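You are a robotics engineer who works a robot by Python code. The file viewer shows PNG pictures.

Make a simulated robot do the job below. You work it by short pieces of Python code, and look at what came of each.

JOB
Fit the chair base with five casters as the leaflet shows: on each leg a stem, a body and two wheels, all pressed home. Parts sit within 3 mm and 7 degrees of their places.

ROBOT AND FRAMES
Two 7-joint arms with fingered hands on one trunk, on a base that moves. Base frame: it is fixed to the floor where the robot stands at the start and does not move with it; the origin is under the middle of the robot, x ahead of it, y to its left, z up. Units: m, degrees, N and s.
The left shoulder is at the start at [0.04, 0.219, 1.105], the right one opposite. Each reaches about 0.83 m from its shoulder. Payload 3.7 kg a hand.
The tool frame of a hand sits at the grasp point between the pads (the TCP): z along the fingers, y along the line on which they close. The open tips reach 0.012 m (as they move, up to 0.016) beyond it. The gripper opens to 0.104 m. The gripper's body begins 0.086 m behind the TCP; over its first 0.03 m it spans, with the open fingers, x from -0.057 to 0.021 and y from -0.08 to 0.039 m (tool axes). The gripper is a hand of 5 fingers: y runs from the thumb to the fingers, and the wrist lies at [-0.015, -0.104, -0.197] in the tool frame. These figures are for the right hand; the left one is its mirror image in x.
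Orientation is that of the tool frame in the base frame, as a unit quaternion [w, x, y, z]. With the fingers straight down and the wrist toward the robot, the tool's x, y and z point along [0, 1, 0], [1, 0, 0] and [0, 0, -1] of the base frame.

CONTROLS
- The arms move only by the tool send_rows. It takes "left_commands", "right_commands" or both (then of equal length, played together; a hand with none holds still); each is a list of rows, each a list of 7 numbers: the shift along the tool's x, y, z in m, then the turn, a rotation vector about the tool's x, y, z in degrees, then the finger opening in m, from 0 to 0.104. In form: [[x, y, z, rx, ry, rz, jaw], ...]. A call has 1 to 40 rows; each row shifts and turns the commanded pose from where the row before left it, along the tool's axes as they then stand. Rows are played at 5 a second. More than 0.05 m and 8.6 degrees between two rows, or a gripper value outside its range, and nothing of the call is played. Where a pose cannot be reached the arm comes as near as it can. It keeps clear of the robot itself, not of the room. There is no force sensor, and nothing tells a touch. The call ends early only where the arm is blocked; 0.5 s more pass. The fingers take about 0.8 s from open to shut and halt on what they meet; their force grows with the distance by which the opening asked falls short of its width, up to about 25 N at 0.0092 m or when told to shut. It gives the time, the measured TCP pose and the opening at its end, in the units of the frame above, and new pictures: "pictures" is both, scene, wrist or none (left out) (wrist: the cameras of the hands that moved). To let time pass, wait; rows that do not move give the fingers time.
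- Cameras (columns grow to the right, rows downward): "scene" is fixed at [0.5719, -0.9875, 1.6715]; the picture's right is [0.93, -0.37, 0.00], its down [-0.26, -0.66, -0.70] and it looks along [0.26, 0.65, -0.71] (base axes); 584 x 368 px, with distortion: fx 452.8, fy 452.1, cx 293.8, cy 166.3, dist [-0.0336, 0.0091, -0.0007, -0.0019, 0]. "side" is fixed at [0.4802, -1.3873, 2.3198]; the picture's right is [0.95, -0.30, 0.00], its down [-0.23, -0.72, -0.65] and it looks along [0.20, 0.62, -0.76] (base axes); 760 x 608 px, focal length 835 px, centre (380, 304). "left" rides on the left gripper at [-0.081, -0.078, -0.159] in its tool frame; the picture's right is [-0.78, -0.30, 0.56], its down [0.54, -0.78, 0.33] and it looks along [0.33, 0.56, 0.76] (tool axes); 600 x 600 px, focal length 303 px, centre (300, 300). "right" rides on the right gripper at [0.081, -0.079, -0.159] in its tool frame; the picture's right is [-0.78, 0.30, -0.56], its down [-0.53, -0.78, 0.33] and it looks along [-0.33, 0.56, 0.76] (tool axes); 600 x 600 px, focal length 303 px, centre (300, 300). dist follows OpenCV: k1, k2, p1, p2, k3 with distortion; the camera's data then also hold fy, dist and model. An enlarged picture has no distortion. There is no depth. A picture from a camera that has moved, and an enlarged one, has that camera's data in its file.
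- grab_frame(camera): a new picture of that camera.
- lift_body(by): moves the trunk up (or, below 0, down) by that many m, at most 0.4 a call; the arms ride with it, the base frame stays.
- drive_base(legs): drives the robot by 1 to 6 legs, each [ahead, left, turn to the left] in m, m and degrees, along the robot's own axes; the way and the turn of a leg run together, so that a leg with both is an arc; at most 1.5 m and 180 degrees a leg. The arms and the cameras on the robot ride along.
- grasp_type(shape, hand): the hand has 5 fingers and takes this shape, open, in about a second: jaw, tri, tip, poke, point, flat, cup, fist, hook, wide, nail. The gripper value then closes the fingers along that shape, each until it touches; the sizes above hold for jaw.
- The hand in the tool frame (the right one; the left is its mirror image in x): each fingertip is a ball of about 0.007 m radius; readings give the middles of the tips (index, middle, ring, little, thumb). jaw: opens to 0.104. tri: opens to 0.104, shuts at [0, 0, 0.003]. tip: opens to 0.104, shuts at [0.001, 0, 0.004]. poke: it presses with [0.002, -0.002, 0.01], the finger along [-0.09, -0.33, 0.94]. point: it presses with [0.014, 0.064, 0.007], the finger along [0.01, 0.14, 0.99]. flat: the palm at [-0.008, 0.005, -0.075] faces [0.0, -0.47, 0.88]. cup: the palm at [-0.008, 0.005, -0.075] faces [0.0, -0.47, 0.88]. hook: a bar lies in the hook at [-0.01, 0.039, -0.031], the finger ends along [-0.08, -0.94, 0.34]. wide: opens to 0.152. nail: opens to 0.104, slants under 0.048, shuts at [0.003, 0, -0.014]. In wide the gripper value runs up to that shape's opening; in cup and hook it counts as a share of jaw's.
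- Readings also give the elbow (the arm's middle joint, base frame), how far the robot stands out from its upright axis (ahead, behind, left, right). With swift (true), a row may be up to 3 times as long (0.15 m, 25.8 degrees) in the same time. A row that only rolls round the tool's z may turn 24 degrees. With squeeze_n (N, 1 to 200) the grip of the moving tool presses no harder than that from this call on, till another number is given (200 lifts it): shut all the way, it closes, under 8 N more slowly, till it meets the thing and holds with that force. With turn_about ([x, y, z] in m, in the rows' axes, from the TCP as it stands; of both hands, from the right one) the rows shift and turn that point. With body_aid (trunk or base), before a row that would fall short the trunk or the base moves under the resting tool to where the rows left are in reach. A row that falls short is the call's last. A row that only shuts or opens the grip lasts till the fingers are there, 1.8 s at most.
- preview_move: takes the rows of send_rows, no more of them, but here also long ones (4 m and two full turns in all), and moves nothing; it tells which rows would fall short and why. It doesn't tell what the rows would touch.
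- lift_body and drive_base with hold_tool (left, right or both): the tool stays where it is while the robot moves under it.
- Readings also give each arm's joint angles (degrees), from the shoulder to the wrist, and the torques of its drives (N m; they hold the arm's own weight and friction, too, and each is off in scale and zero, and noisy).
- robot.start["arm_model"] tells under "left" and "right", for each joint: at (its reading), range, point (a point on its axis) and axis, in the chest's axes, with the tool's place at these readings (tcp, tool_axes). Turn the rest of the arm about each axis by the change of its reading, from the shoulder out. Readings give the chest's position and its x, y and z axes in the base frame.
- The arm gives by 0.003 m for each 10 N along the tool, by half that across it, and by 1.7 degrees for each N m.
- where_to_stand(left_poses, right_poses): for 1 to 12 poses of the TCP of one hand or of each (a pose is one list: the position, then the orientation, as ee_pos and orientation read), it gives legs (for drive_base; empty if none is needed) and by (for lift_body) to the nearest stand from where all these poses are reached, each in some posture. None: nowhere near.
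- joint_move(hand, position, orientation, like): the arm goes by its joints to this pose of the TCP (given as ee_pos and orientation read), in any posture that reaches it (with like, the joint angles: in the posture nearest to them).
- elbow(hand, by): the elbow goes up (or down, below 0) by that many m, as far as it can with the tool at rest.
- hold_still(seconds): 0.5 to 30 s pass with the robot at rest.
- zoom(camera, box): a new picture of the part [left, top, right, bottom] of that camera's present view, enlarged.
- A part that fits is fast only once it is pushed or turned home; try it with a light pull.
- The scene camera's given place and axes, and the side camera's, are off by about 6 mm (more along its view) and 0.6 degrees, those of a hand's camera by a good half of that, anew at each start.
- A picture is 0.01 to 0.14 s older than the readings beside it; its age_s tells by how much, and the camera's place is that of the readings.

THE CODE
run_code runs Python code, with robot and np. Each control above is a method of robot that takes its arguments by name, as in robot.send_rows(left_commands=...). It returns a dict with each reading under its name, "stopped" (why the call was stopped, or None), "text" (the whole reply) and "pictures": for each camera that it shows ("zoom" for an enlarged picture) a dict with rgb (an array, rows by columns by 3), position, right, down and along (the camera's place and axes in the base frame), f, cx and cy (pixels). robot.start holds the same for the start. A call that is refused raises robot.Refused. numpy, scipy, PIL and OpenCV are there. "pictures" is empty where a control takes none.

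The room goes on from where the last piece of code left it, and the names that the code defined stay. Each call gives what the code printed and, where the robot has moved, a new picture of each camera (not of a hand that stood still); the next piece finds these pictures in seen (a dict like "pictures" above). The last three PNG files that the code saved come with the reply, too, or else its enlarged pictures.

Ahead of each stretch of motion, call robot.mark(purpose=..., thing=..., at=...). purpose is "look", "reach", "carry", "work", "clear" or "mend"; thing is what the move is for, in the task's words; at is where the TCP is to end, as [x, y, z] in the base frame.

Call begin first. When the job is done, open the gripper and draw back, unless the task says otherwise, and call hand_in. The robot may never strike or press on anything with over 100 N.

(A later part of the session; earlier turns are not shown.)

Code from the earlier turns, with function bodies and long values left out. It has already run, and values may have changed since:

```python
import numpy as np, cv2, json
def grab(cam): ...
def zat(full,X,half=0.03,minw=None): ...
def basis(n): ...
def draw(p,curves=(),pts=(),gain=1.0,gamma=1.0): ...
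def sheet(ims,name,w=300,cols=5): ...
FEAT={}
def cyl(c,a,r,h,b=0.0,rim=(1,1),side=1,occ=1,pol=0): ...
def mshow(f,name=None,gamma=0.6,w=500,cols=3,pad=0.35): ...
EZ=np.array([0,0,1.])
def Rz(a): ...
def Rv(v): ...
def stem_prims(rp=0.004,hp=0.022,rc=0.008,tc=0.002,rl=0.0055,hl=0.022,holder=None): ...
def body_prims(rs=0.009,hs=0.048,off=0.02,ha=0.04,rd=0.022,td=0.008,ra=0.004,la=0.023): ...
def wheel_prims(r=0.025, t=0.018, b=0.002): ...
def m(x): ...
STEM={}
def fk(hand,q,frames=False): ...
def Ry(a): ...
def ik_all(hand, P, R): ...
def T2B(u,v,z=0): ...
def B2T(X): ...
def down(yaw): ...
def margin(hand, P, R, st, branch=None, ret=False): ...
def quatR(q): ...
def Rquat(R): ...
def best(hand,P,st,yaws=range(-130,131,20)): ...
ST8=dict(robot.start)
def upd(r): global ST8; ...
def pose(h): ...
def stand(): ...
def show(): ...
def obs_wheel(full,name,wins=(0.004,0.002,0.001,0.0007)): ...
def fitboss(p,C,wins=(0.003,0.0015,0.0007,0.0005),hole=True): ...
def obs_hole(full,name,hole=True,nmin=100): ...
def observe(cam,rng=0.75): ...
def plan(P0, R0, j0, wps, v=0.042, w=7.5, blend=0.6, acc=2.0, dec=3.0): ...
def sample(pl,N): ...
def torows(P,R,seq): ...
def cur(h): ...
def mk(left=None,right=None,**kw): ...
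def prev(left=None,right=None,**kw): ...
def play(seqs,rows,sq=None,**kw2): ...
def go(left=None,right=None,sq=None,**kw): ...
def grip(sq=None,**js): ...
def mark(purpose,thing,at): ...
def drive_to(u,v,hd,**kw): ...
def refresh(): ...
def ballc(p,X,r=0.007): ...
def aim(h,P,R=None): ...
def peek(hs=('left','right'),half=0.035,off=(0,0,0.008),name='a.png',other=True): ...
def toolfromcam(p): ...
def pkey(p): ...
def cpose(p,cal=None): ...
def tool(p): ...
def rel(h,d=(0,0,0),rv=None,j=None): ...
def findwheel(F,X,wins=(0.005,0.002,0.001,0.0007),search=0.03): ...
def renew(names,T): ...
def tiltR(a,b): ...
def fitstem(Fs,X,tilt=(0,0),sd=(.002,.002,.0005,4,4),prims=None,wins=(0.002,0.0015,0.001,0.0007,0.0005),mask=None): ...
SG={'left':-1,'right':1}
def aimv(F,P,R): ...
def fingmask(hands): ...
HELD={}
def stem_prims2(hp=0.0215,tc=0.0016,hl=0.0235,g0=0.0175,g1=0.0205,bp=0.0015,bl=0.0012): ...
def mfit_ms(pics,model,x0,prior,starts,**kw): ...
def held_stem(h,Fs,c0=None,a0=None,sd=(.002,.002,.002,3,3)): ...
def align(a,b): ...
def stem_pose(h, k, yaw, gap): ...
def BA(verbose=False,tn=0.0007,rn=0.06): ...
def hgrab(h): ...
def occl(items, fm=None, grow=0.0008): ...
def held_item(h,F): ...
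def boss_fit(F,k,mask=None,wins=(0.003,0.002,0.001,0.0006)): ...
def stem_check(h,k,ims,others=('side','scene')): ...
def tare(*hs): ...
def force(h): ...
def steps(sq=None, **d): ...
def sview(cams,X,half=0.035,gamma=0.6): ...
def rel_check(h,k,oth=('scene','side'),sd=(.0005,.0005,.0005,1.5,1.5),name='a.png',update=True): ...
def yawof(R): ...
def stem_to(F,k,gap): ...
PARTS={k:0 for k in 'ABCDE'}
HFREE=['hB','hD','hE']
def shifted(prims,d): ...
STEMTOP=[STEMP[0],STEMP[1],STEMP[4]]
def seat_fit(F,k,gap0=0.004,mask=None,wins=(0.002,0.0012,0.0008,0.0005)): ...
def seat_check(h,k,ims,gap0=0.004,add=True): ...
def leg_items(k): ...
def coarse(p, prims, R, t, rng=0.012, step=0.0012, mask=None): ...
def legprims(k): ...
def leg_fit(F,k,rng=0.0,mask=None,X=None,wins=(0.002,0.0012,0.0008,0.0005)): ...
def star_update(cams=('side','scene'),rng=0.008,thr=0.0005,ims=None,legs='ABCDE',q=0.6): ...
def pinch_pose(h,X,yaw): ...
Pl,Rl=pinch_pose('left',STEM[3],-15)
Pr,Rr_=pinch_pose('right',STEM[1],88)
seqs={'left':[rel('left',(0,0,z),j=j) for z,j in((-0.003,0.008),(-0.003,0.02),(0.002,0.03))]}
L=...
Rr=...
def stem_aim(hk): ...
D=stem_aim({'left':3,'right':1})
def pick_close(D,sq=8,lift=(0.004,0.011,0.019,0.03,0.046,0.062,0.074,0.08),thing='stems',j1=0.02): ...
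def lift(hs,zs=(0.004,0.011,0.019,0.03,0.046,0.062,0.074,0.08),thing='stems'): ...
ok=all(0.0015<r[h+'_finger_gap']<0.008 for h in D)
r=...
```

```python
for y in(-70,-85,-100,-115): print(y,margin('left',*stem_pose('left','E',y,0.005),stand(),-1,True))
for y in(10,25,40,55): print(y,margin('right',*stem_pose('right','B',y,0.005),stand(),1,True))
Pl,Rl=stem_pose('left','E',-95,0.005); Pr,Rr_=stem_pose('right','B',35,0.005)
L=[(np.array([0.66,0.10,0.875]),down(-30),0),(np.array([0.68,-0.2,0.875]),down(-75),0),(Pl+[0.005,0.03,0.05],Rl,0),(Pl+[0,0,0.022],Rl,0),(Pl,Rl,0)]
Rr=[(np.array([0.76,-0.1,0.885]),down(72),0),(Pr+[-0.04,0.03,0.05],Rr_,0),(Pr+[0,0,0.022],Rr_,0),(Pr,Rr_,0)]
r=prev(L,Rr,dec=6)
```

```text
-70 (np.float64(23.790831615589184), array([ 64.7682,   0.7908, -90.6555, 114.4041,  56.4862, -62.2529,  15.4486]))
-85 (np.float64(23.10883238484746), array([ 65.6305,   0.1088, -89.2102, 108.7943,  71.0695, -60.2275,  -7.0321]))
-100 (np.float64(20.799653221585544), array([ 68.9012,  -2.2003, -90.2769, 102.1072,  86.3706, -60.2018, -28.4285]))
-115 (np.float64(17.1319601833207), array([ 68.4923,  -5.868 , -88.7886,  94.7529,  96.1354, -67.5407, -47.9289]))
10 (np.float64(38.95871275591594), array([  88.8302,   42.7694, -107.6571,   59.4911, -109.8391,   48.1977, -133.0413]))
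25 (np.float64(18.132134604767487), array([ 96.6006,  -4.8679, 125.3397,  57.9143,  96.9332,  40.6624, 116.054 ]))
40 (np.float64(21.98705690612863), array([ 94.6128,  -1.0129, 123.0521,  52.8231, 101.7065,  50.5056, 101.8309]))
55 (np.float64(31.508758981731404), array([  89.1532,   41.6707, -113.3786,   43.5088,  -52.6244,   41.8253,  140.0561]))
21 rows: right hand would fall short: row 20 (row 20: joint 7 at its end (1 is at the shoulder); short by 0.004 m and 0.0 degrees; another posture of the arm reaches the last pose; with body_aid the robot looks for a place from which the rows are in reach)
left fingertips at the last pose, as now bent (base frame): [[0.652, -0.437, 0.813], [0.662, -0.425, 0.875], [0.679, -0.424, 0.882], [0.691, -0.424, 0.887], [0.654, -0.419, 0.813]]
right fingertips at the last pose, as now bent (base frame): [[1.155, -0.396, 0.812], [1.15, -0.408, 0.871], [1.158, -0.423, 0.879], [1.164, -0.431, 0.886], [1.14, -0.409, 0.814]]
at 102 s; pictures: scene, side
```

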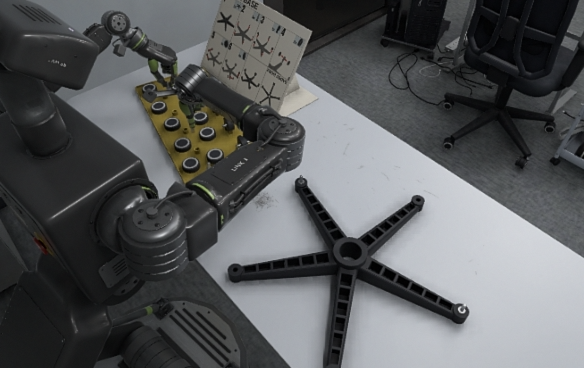

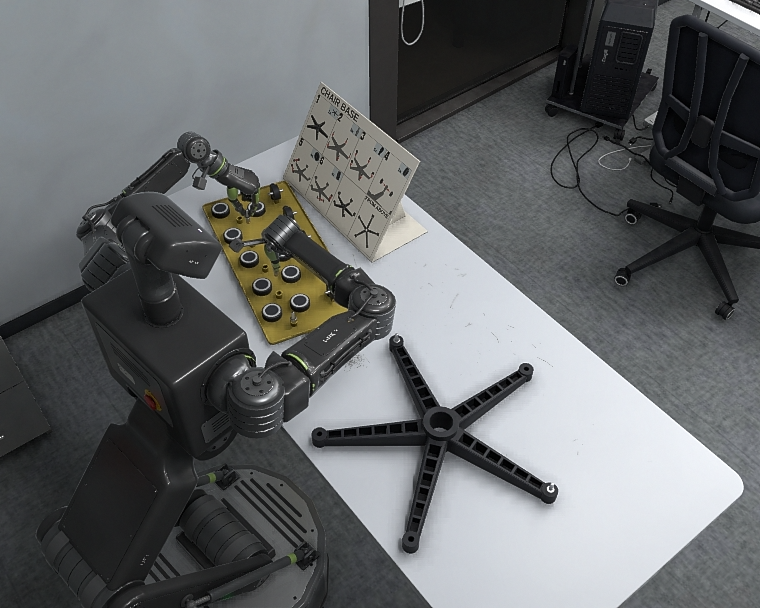

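```python
Pr,Rr_=stem_pose('right','B',2,0.005)
Rr=[(np.array([0.76,-0.1,0.885]),down(58),0),(Pr+[-0.04,0.03,0.05],Rr_,0),(Pr+[0,0,0.022],Rr_,0),(Pr,Rr_,0)]
r=prev(L,Rr,dec=6)
if 'every row' in r['text']:
    mark('carry','stems',Pr); r=go(L,Rr,dec=6); show()
    FL,dl=rel_check('left','E',oth=(),sd=(.0002,.0002,.0001,.5,.5),name='a.png',update=False)
    FR,dr=rel_check('right','B',oth=(),sd=(.0002,.0002,.0001,.5,.5),name='b.png',update=False)
```

```text
21 rows: every row is in reach
left fingertips at the last pose, as now bent (base frame): [[0.652, -0.437, 0.813], [0.662, -0.425, 0.875], [0.679, -0.424, 0.882], [0.691, -0.424, 0.887], [0.654, -0.419, 0.813]]
right fingertips at the last pose, as now bent (base frame): [[1.158, -0.401, 0.811], [1.148, -0.408, 0.871], [1.146, -0.424, 0.879], [1.147, -0.435, 0.886], [1.139, -0.403, 0.814]]
left at [ 0.6523 -0.4301  0.8171] err mm [-0.1  0.1  0.7] deg [-0.2   0.15  0.07] gap 0.003 t 107.1
right at [ 1.1498 -0.4019  0.8167] err mm [-0.4  1.9  0.7] deg [0.14 0.07 0.27] gap 0.0041 t 107.1
left [ 0.6523 -0.4301  0.8171] yaw -94.9 z [ 0.001 -0.028 -1.   ] gap 0.003 q [57.1, -1.2, -81.1, 106.0, 74.3, -70.7, -23.3]
right [ 1.1498 -0.4019  0.8167] yaw 2.2 z [-0.026 -0.056 -0.998] gap 0.0041 q [79.3, 42.2, -87.7, 60.9, -124.9, 60.4, -126.4]
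t 107.1 chest [0.3922, -0.373, 1.1072]
left E boss seen off [-2. -0.  0.] 47 93
left collar in tool [-0.93 -1.34 11.91] axis [-0.004  0.027 -1.   ] tip [-0.85 -1.96 34.9 ] 209 240
left tip - bore [0.6 0.1 7.1] axis [-0.007  0.001  1.   ] tool-cmd [-0.1  0.2  1.9]
right B boss seen off [0.2 0.6 0. ] 58 90
right collar in tool [ 0.86 -0.58 11.69] axis [-0.073 -0.032 -0.997] tip [ 2.55  0.16 34.62] 200 230
right tip - bore [-0.4  1.2  5.6] axis [-0.004 -0.018  1.   ] tool-cmd [-0.7  1.   0.3]
at 107 s; pictures: scene, right, left, side, a.png, b.png
```

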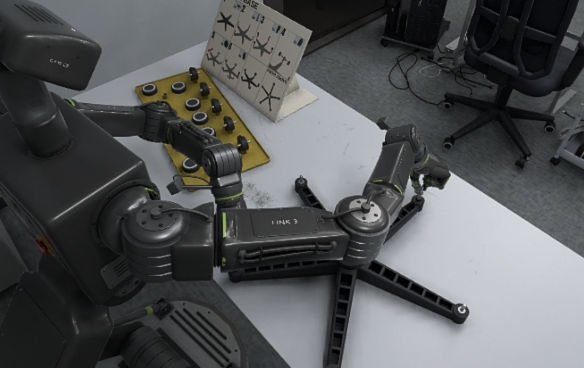

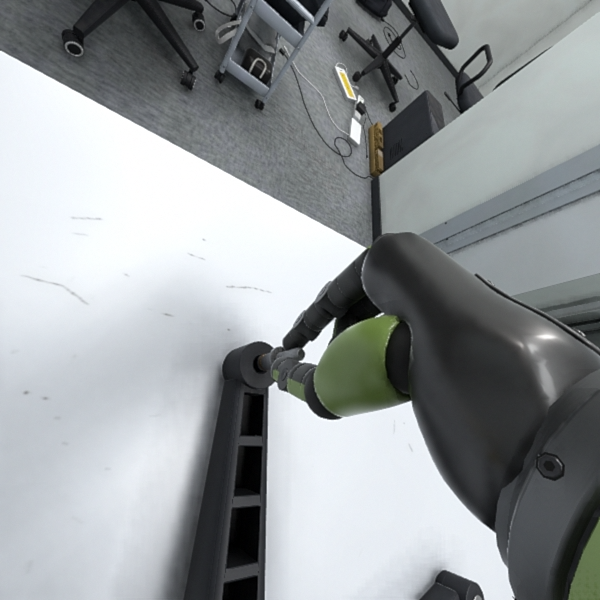

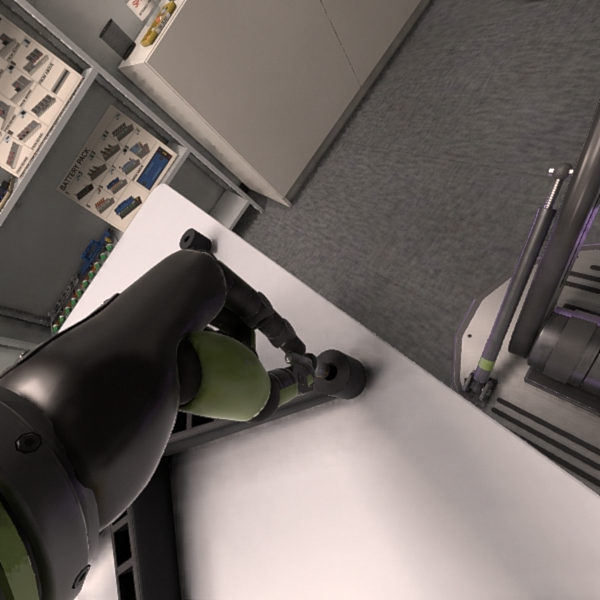

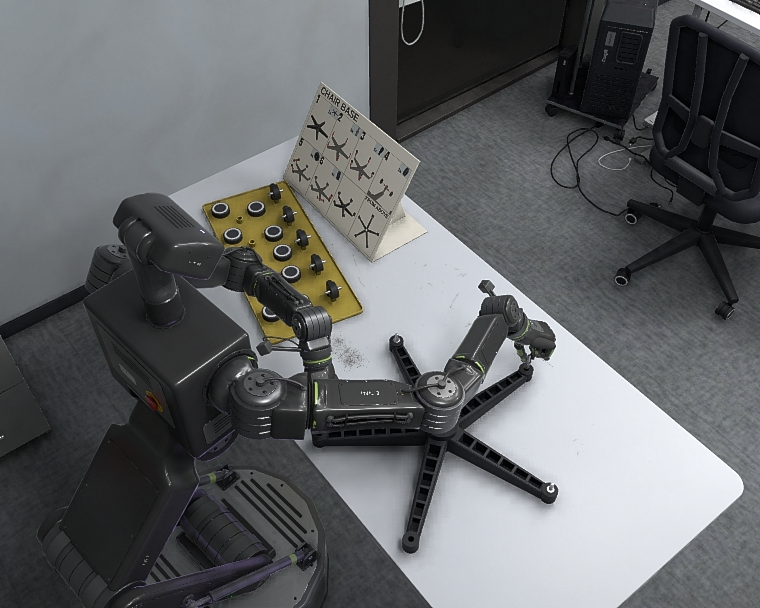

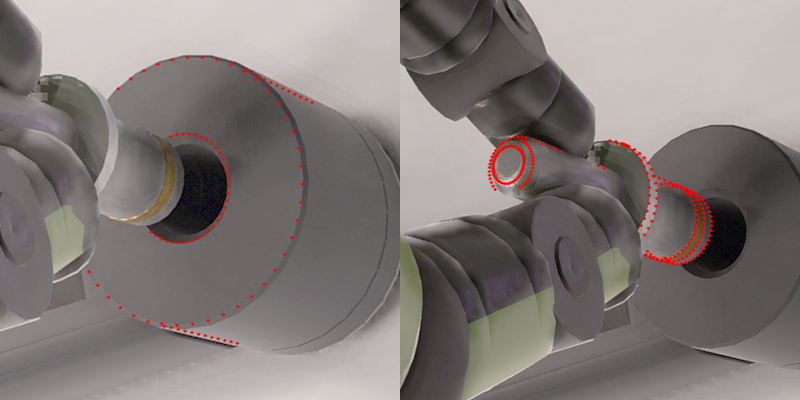

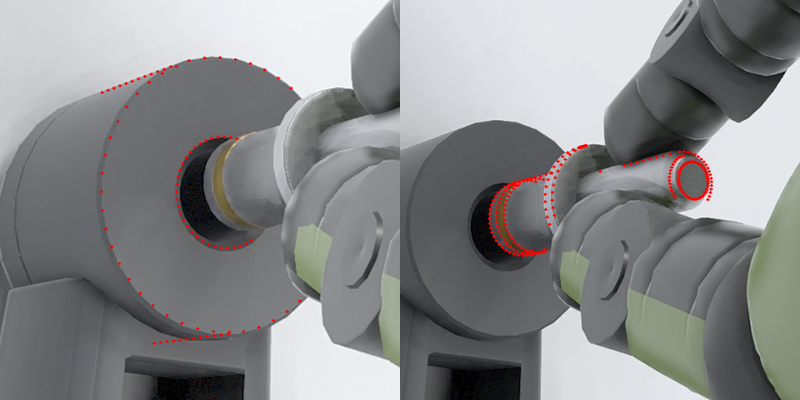

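```python
def enter(ds,depth=0.004,n=4):
    tare(*ds); fr=np.array([0.15,0.45,0.75,1.0])
    return steps(**{h:[np.r_[-d[:2],-(d[2]+depth)*t] for t in fr] for h,d in ds.items()})
mark('work','stems',cur('right')[0]-[0,0,0.019])
r=enter({'left':np.array([0.0004,-0.0001,0.0069]),'right':np.array([-0.0005,0.0008,0.0056])})
sheet(sview(['left'],FEAT['hE']+[0,0,0.012],0.028)+sview(['right','side'],FEAT['hB']+[0,0,0.012],0.028),'a.png',450,3)
```

```text
left at [ 0.6532 -0.4293  0.806 ] err mm [1.2 0.8 0.5] deg [-0.2   0.15  0.07] gap 0.003 t 108.5
right at [ 1.1499 -0.4038  0.8061] err mm [-0.8  0.8 -0.3] deg [0.14 0.07 0.19] gap 0.0041 t 108.5
{'left': array([0.2, 1.2, 1. ]), 'right': array([ 0.2,  0.6, -2.8])}
at 109 s; pictures: scene, right, left, side, a.png
```

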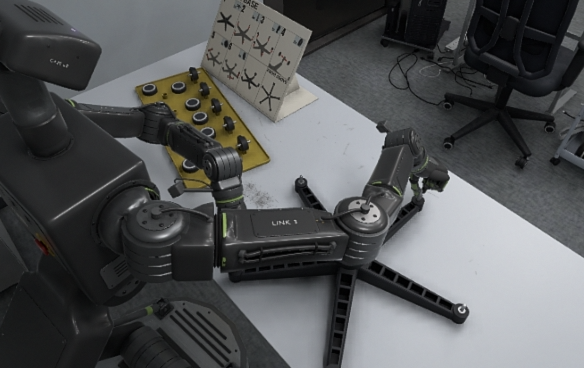

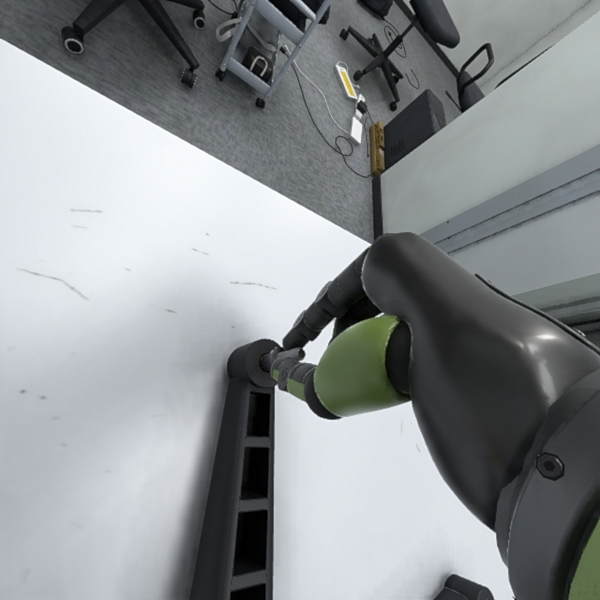

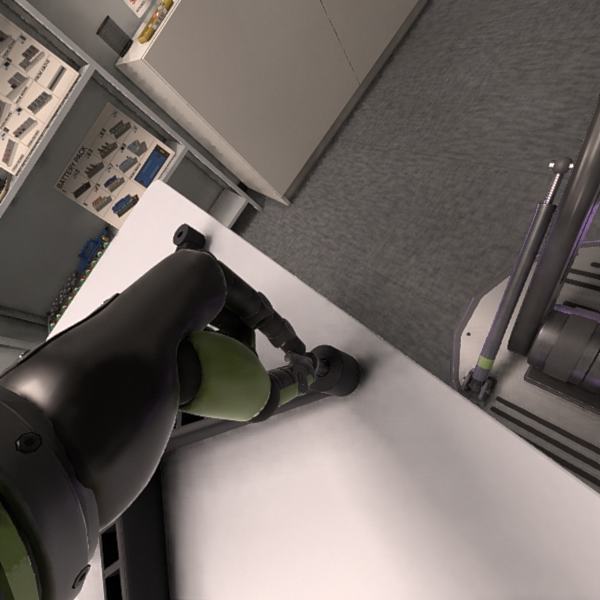

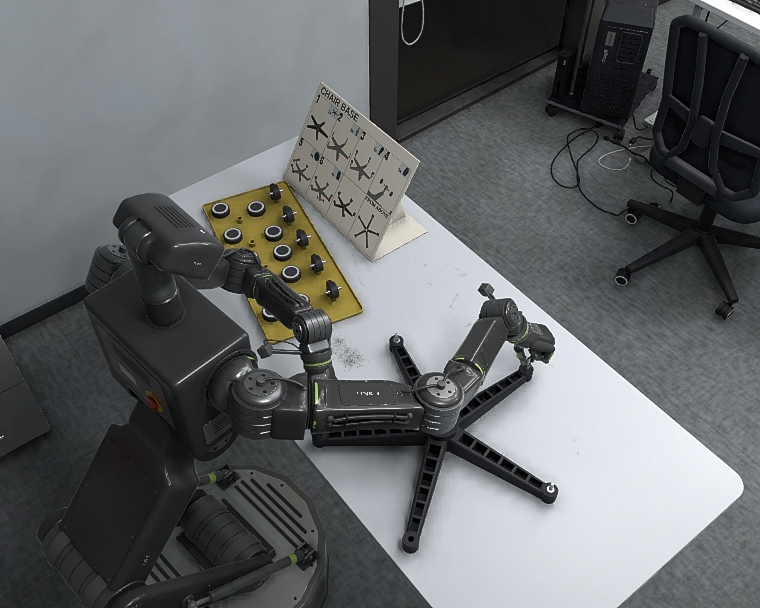

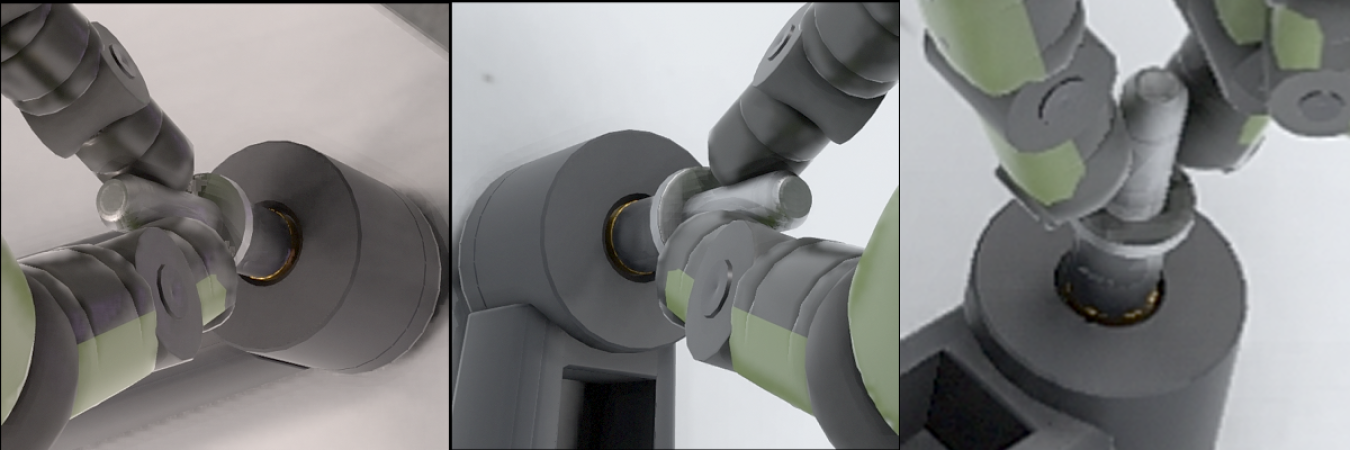

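```python
THUMB=lambda h:np.array([0.0002*SG[h],-0.0172,0.0103])
def seat_and_thumb(hk,down_by=0.009):
    seqs={}
    for h,k in hk.items():
        P,R=cur(h); c,a=HELD[h]; pin=P+R@c; R2=down(yawof(R))
        top=np.r_[pin[:2],FEAT['h'+k][2]+0.0335]; Pt=top-R2@THUMB(h); P1=P-[0,0,down_by]
        seqs[h]=[(P-[0,0,down_by*0.45],R,0),(P-[0,0,down_by*0.85],R,0),(P1,R,0),(P1,R,0.01),(P1+[0,0,0.002],R,0.02)]
        seqs[h]+=sample(plan(P1+[0,0,0.002],R,0.02,[(np.r_[P1[:2],Pt[2]+0.004],R2,0.02),(Pt+[0,0,0.004],R2,0.02),(Pt,R2,0.02)],v=0.012,blend=0.3,acc=1,dec=2),6)
    r=play(seqs,{h:torows(*cur(h),seqs[h]) for h in seqs})
    for h,k in hk.items():
        PARTS[k]=1
        if 'h'+k in HFREE: HFREE.remove('h'+k)
    return r
def thumb_aim(hk):
    ims=[];Fs={};G={}
    for h,k in hk.items(): Fs[h],G[h]=seat_check(h,k,ims,0.007)
    BA(); D={}
    for h,k in hk.items():
        P,R=tool(Fs[h]); top=FEAT['h'+k]+[0,0,0.0234+0.007]; D[h]=top-(P+R@THUMB(h)); print(h,'thumb->pin',(D[h]*1000).round(1),'thumb',ST8[h+'_fingertips'][4])
        p=zat(Fs[h],top,0.03); ims.append(draw(p,[ballc(p,P+R@(THUMB(h)-[0,0,0.0075]),0.0075)],pts=[top],gamma=0.6))
    sheet(ims,'a.png',400,4); return D
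hk={'left':'E','right':'B'}
r=seat_and_thumb(hk); D=thumb_aim(hk)
sheet(sview(['side','scene'],FEAT['hB']+[0,0,0.025],0.035),'b.png',400,3)
```

```text
left at [ 0.6507 -0.4448  0.8204] err mm [0.9 1.8 0.6] deg [-0.11  0.01  0.19] gap 0.0205 t 111.6
right at [ 1.1659 -0.403   0.8201] err mm [-0.9  1.4  0.3] deg [-0.    0.16  0.15] gap 0.0228 t 111.6
left E off [1.3 0.2 0. ] gap mm 10.46 134 181
right B off [-0.1 -0.4  0. ] gap mm 6.66 115 199
left thumb->pin [ 0.4 -1.  -4.2] thumb [0.0004, -0.0173, 0.0031]
right thumb->pin [ 0.6  0.5 -3.5] thumb [-0.0004, -0.0176, 0.0035]
at 112 s; pictures: scene, right, left, side, a.png, b.png
```

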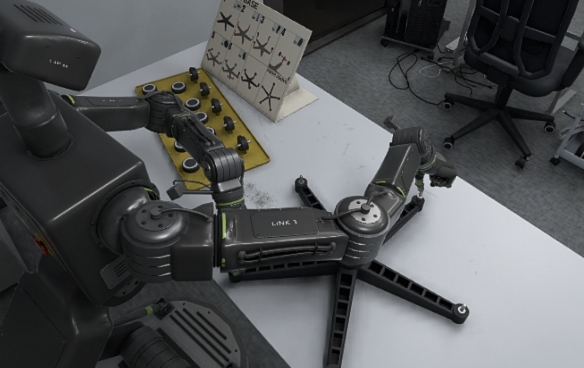

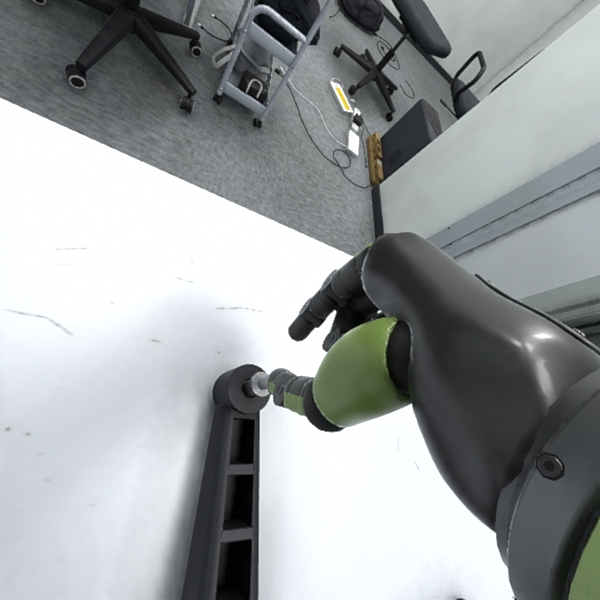

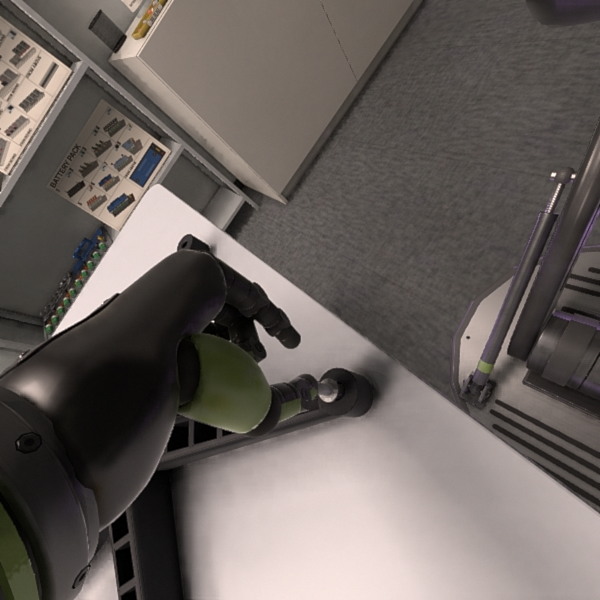

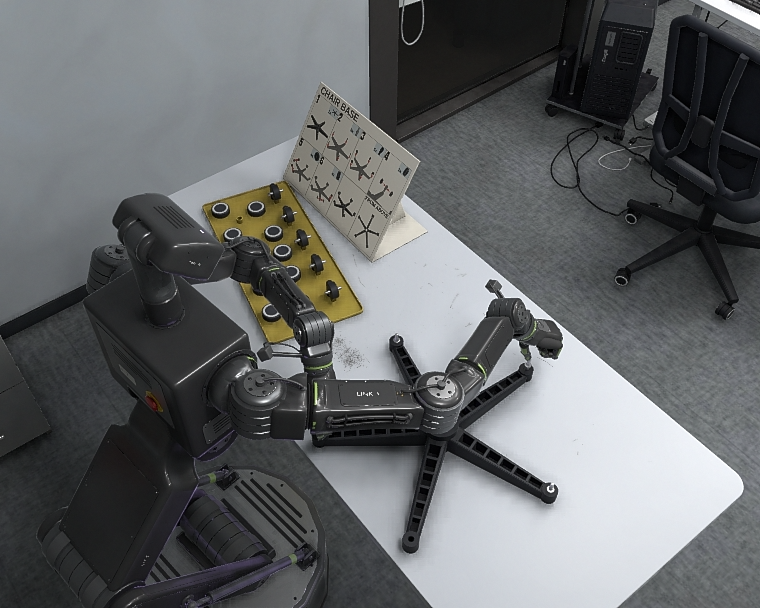

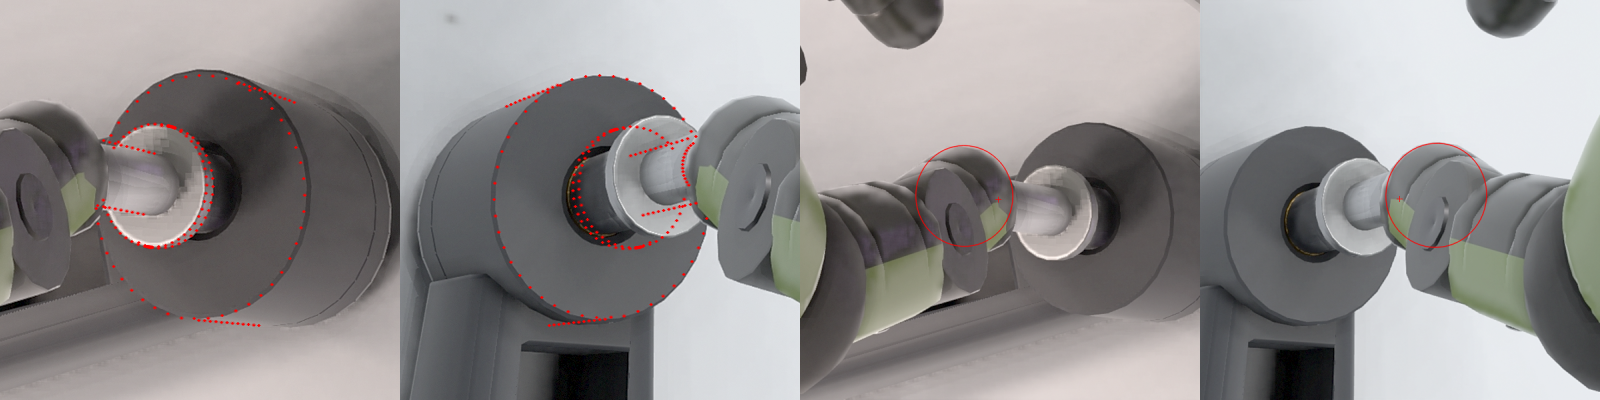

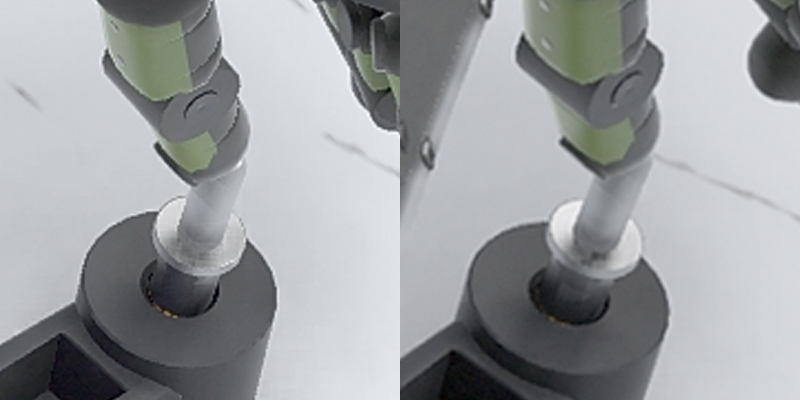

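```python
def free_stem(Fs,k,gap0,tilt0=(0,0),hands=()):
    X=FEAT['h'+k]; pics=[p for p in(zat(F,X+[0,0,0.018],0.032) for F in Fs) if p is not None]
    m=fingmask([tool(F)+(ST8[F['cam']+'_fingertips'],[0,4]) for F in Fs if F['cam'] in hands])
    def model(x):
        R=tiltR(x[1],x[2]); return STEMTOP+[cyl([0,0,-0.007],EZ,0.0055,0.005,rim=(0,0))],R,X+np.r_[x[3:5],-0.003]+R@[0,0,0.0049+x[0]]
    st=[[d,a,b,0,0] for d in(-0.002,0,0.002) for a,b in((0,0),(0,3),(0,-3),(3,0),(-3,0))]
    return mfit_ms(pics,model,[gap0,*tilt0,0,0],[.004,5,5,.0004,.0004],st,mask=m,wins=(0.002,0.0012,0.0007,0.0005))
FR=hgrab('right');FL=hgrab('left')
f=free_stem([FR,grab('side'),grab('scene')],'B',0.014,(0,4),('right',)); print(f['x'],f['n'],f['N']); ims=mshow(f,w=400,pad=0.5)
f2=free_stem([FL],'E',0.011,(0,0),('left',)); print(f2['x'],f2['n'],f2['N']); ims+=mshow(f2,w=400,pad=0.5)
sheet(ims,'a.png',400,4); print(force('left'),force('right'))
```

```text
[ 0.0141  1.4459  3.1994  0.0001 -0.0003] 250 336
[ 0.0095  0.4554  2.5031 -0.0002 -0.0002] 107 112
[ 1.1  0.7 -0.7] [ 2.6  1.  -6. ]
at 112 s; pictures: a.png
```

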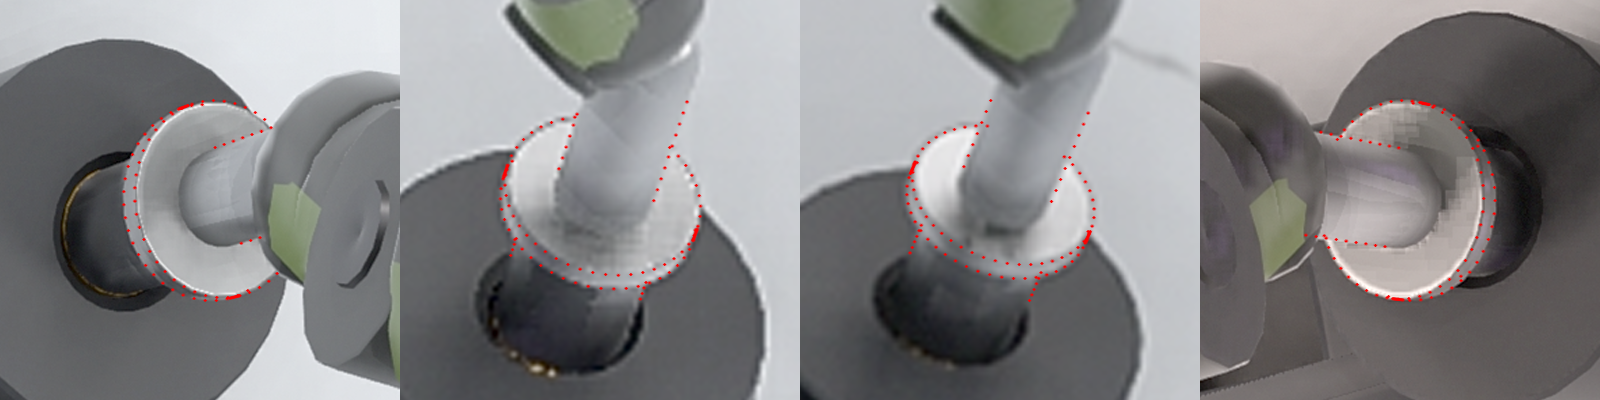

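```python
mark('work','stem',cur('left')[0]-[0,0,0.02]); tare('left')
dl=np.array([0.0004,-0.001,0])
r=steps(left=[dl*t-[0,0,z] for t,z in((0.6,0.002),(1,0.005),(1,0.009),(1,0.013),(1,0.017),(1,0.02))],right=[[0,0,z] for z in(0.002,0.005,0.007,0.008,0.008,0.008)]); print(r['left_fingertips'])
FR=hgrab('right');FL=hgrab('left')
f=free_stem([FR,grab('side'),grab('scene')],'B',0.011,(0,1),('right',)); print(f['x'],f['n'],f['N']); ims=mshow(f,w=400,pad=0.5)
FL,gl=seat_check('left','E',ims,0.002,add=False)
sheet(ims,'a.png',400,4)
```

```text
left at [ 0.6509 -0.4457  0.8087] err mm [0.7 1.9 8.9] deg [-0.11  0.12  0.19] gap 0.0204 t 113.3
right at [ 1.1665 -0.4035  0.8283] err mm [-0.3  0.9  0.5] deg [-0.16 -0.    0.15] gap 0.0219 t 113.3
{'left': array([  1.7,  -4.5, -15.8]), 'right': array([ 0.9,  1.2, -1.5])}
[[-0.0003, 0.0166, 0.0045], [0.0092, -0.0043, -0.0474], [0.0249, -0.007, -0.0559], [0.0372, -0.0092, -0.0617], [-0.0011, -0.0187, 0.0034]]
[ 0.0138  0.1348  3.3634 -0.0001 -0.0005] 291 440
left E off [-0.4  0.9  0. ] gap mm 1.6 139 169
at 113 s; pictures: scene, right, left, side, a.png
```

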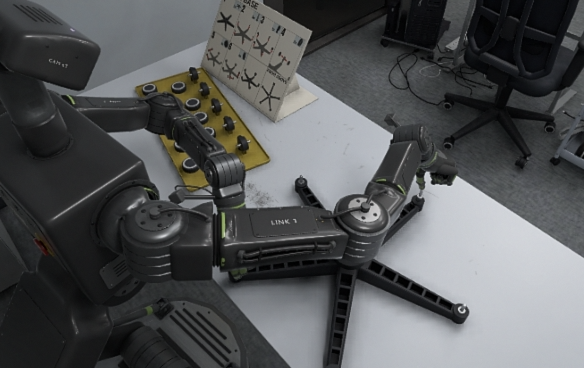

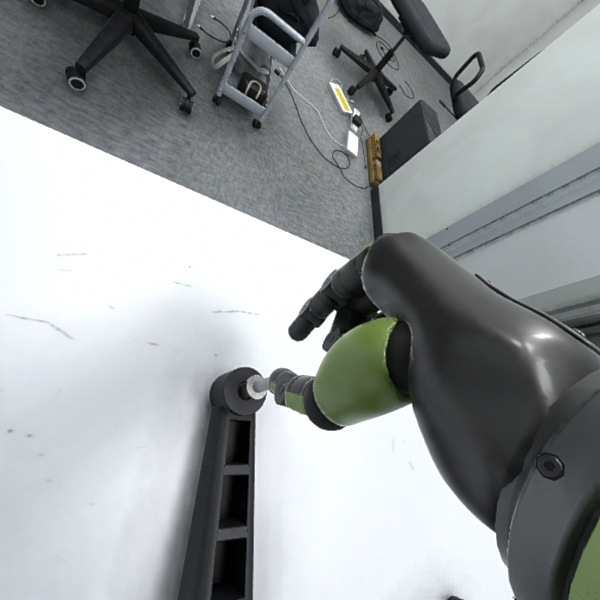

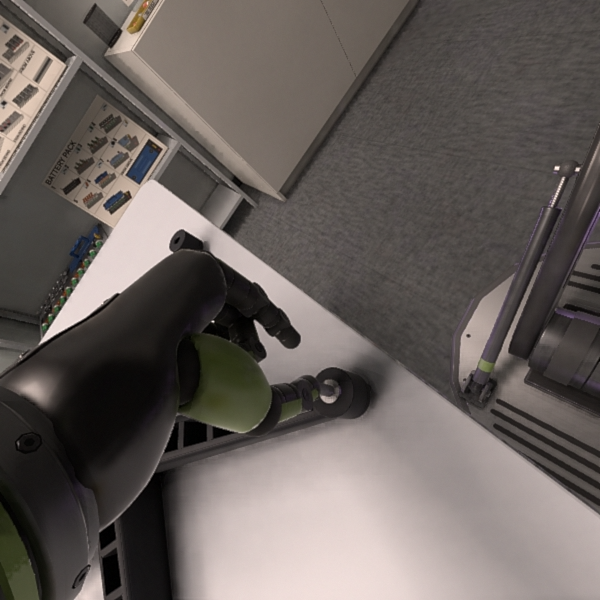

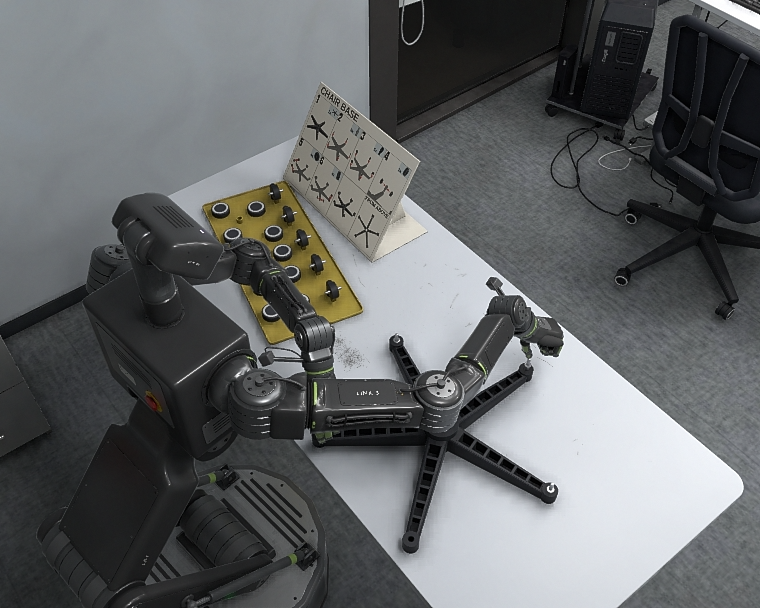

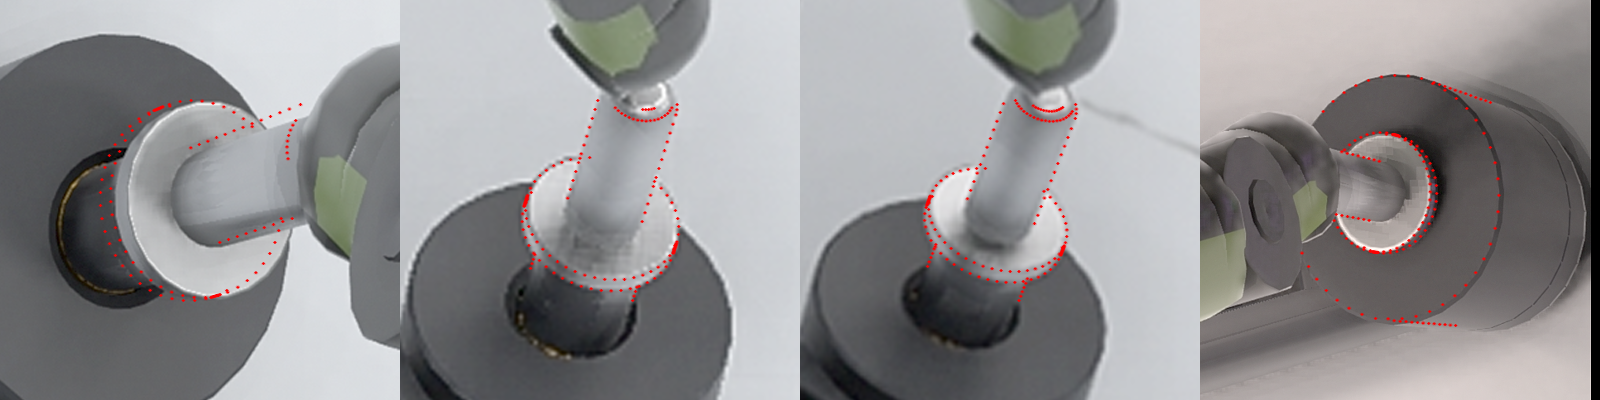

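```python
mark('mend','stem',cur('right')[0]-[0,0,0.015]); tare('right')
r=steps(left=[[0,0,z] for z in(-0.002,-0.004,-0.004,0,0.008,0.014,0.018,0.02)],
        right=[[0.003,0,-0.001],[0.003,0,-0.0045],[0.003,0,-0.007],[0.0018,0.0002,-0.0075],[0.0006,0.0005,-0.008],[0.0003,0.0005,-0.010],[0.0003,0.0005,-0.013],[0.0003,0.0005,-0.015]])
ims=[]; FL,gl=seat_check('left','E',ims,0.001,add=False); FR,gr=seat_check('right','B',ims,0.007,add=False)
sheet(ims+sview(['side'],FEAT['hB']+[0,0,0.02],0.03),'a.png',400,4)
```

```text
left at [ 0.6508 -0.446   0.8206] err mm [0.6 1.6 0.8] deg [-0.22  0.12  0.07] gap 0.0193 t 115.4
right at [ 1.1679 -0.4023  0.816 ] err mm [0.8 1.6 3.2] deg [0.08 0.24 0.15] gap 0.0212 t 115.4
{'left': array([-0.3,  0.5,  2.2]), 'right': array([  3.4,   0.5, -10.3])}
left E off [-1.1 -0.2  0. ] gap mm 2.04 183 245
right B off [ 0.4 -0.1  0. ] gap mm 9.42 109 168
at 115 s; pictures: scene, right, left, side, a.png
```

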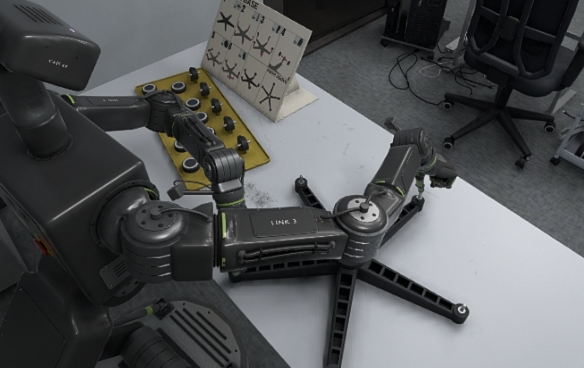

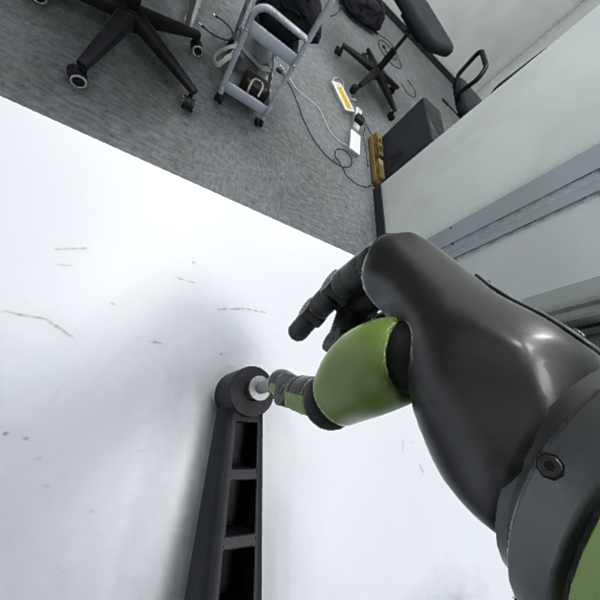

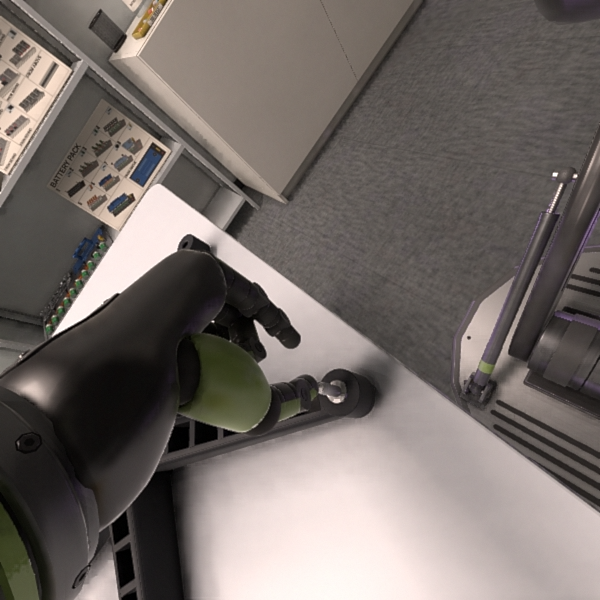

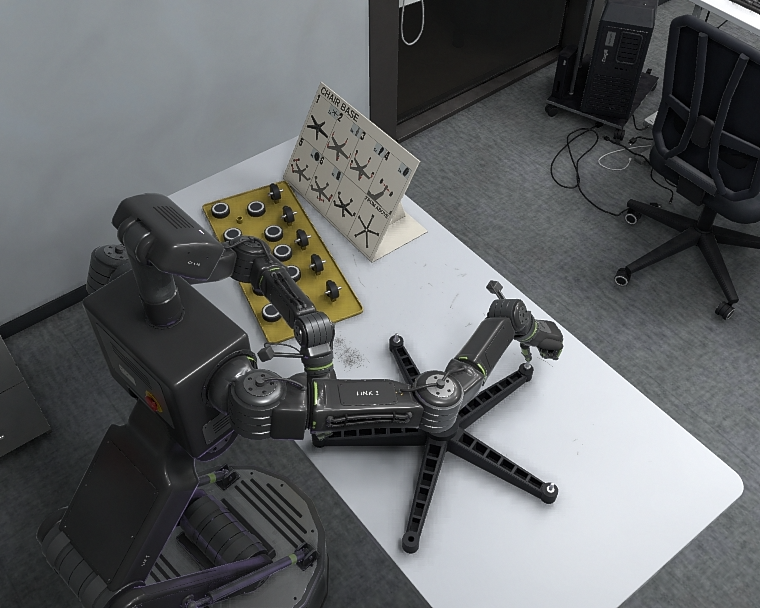

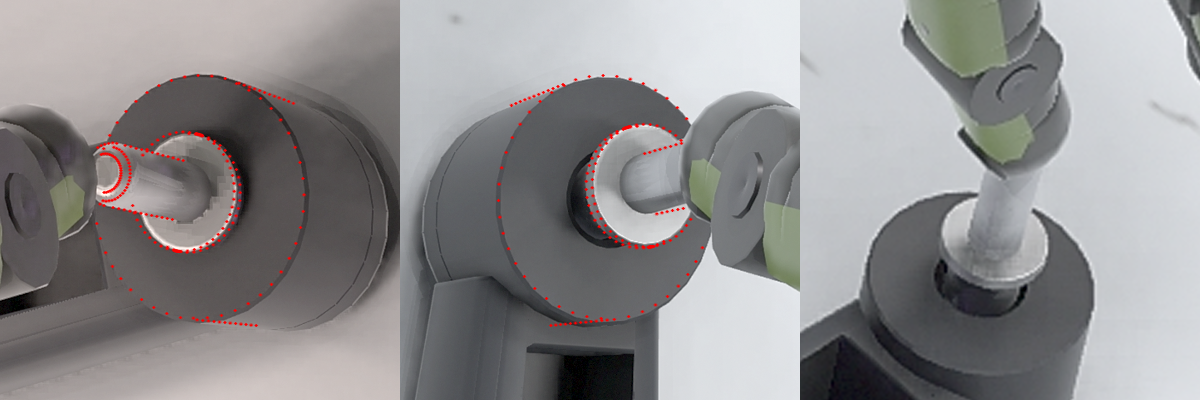

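```python
mark('work','stem',cur('right')[0]-[0,0,0.01])
r=steps(right=[[-0.0004,0,-z] for z in(0.003,0.007,0.011,0.014,0.017)]); print(r['right_fingertips'])
ims=[]; FR,gr=seat_check('right','B',ims,0.002,add=False)
sheet(ims+sview(['side','right'],FEAT['hB']+[0,0,0.008],0.025)+sview(['left'],FEAT['hE']+[0,0,0.008],0.025),'a.png',450,4)
```

```text
right at [ 1.1665 -0.4017  0.8073] err mm [-0.2  2.2 11.5] deg [ 0.4   0.09 -0.01] gap 0.0239 t 116.8
{'right': array([  9.6,   2.7, -26.8])}
[[0.001, 0.0179, 0.0044], [-0.0093, -0.0038, -0.0465], [-0.0246, -0.0072, -0.0548], [-0.0362, -0.0077, -0.0624], [-0.0005, -0.0181, 0.0016]]
right B off [ 0.8 -0.3  0. ] gap mm 0.69 136 164
at 117 s; pictures: scene, right, side, a.png
```

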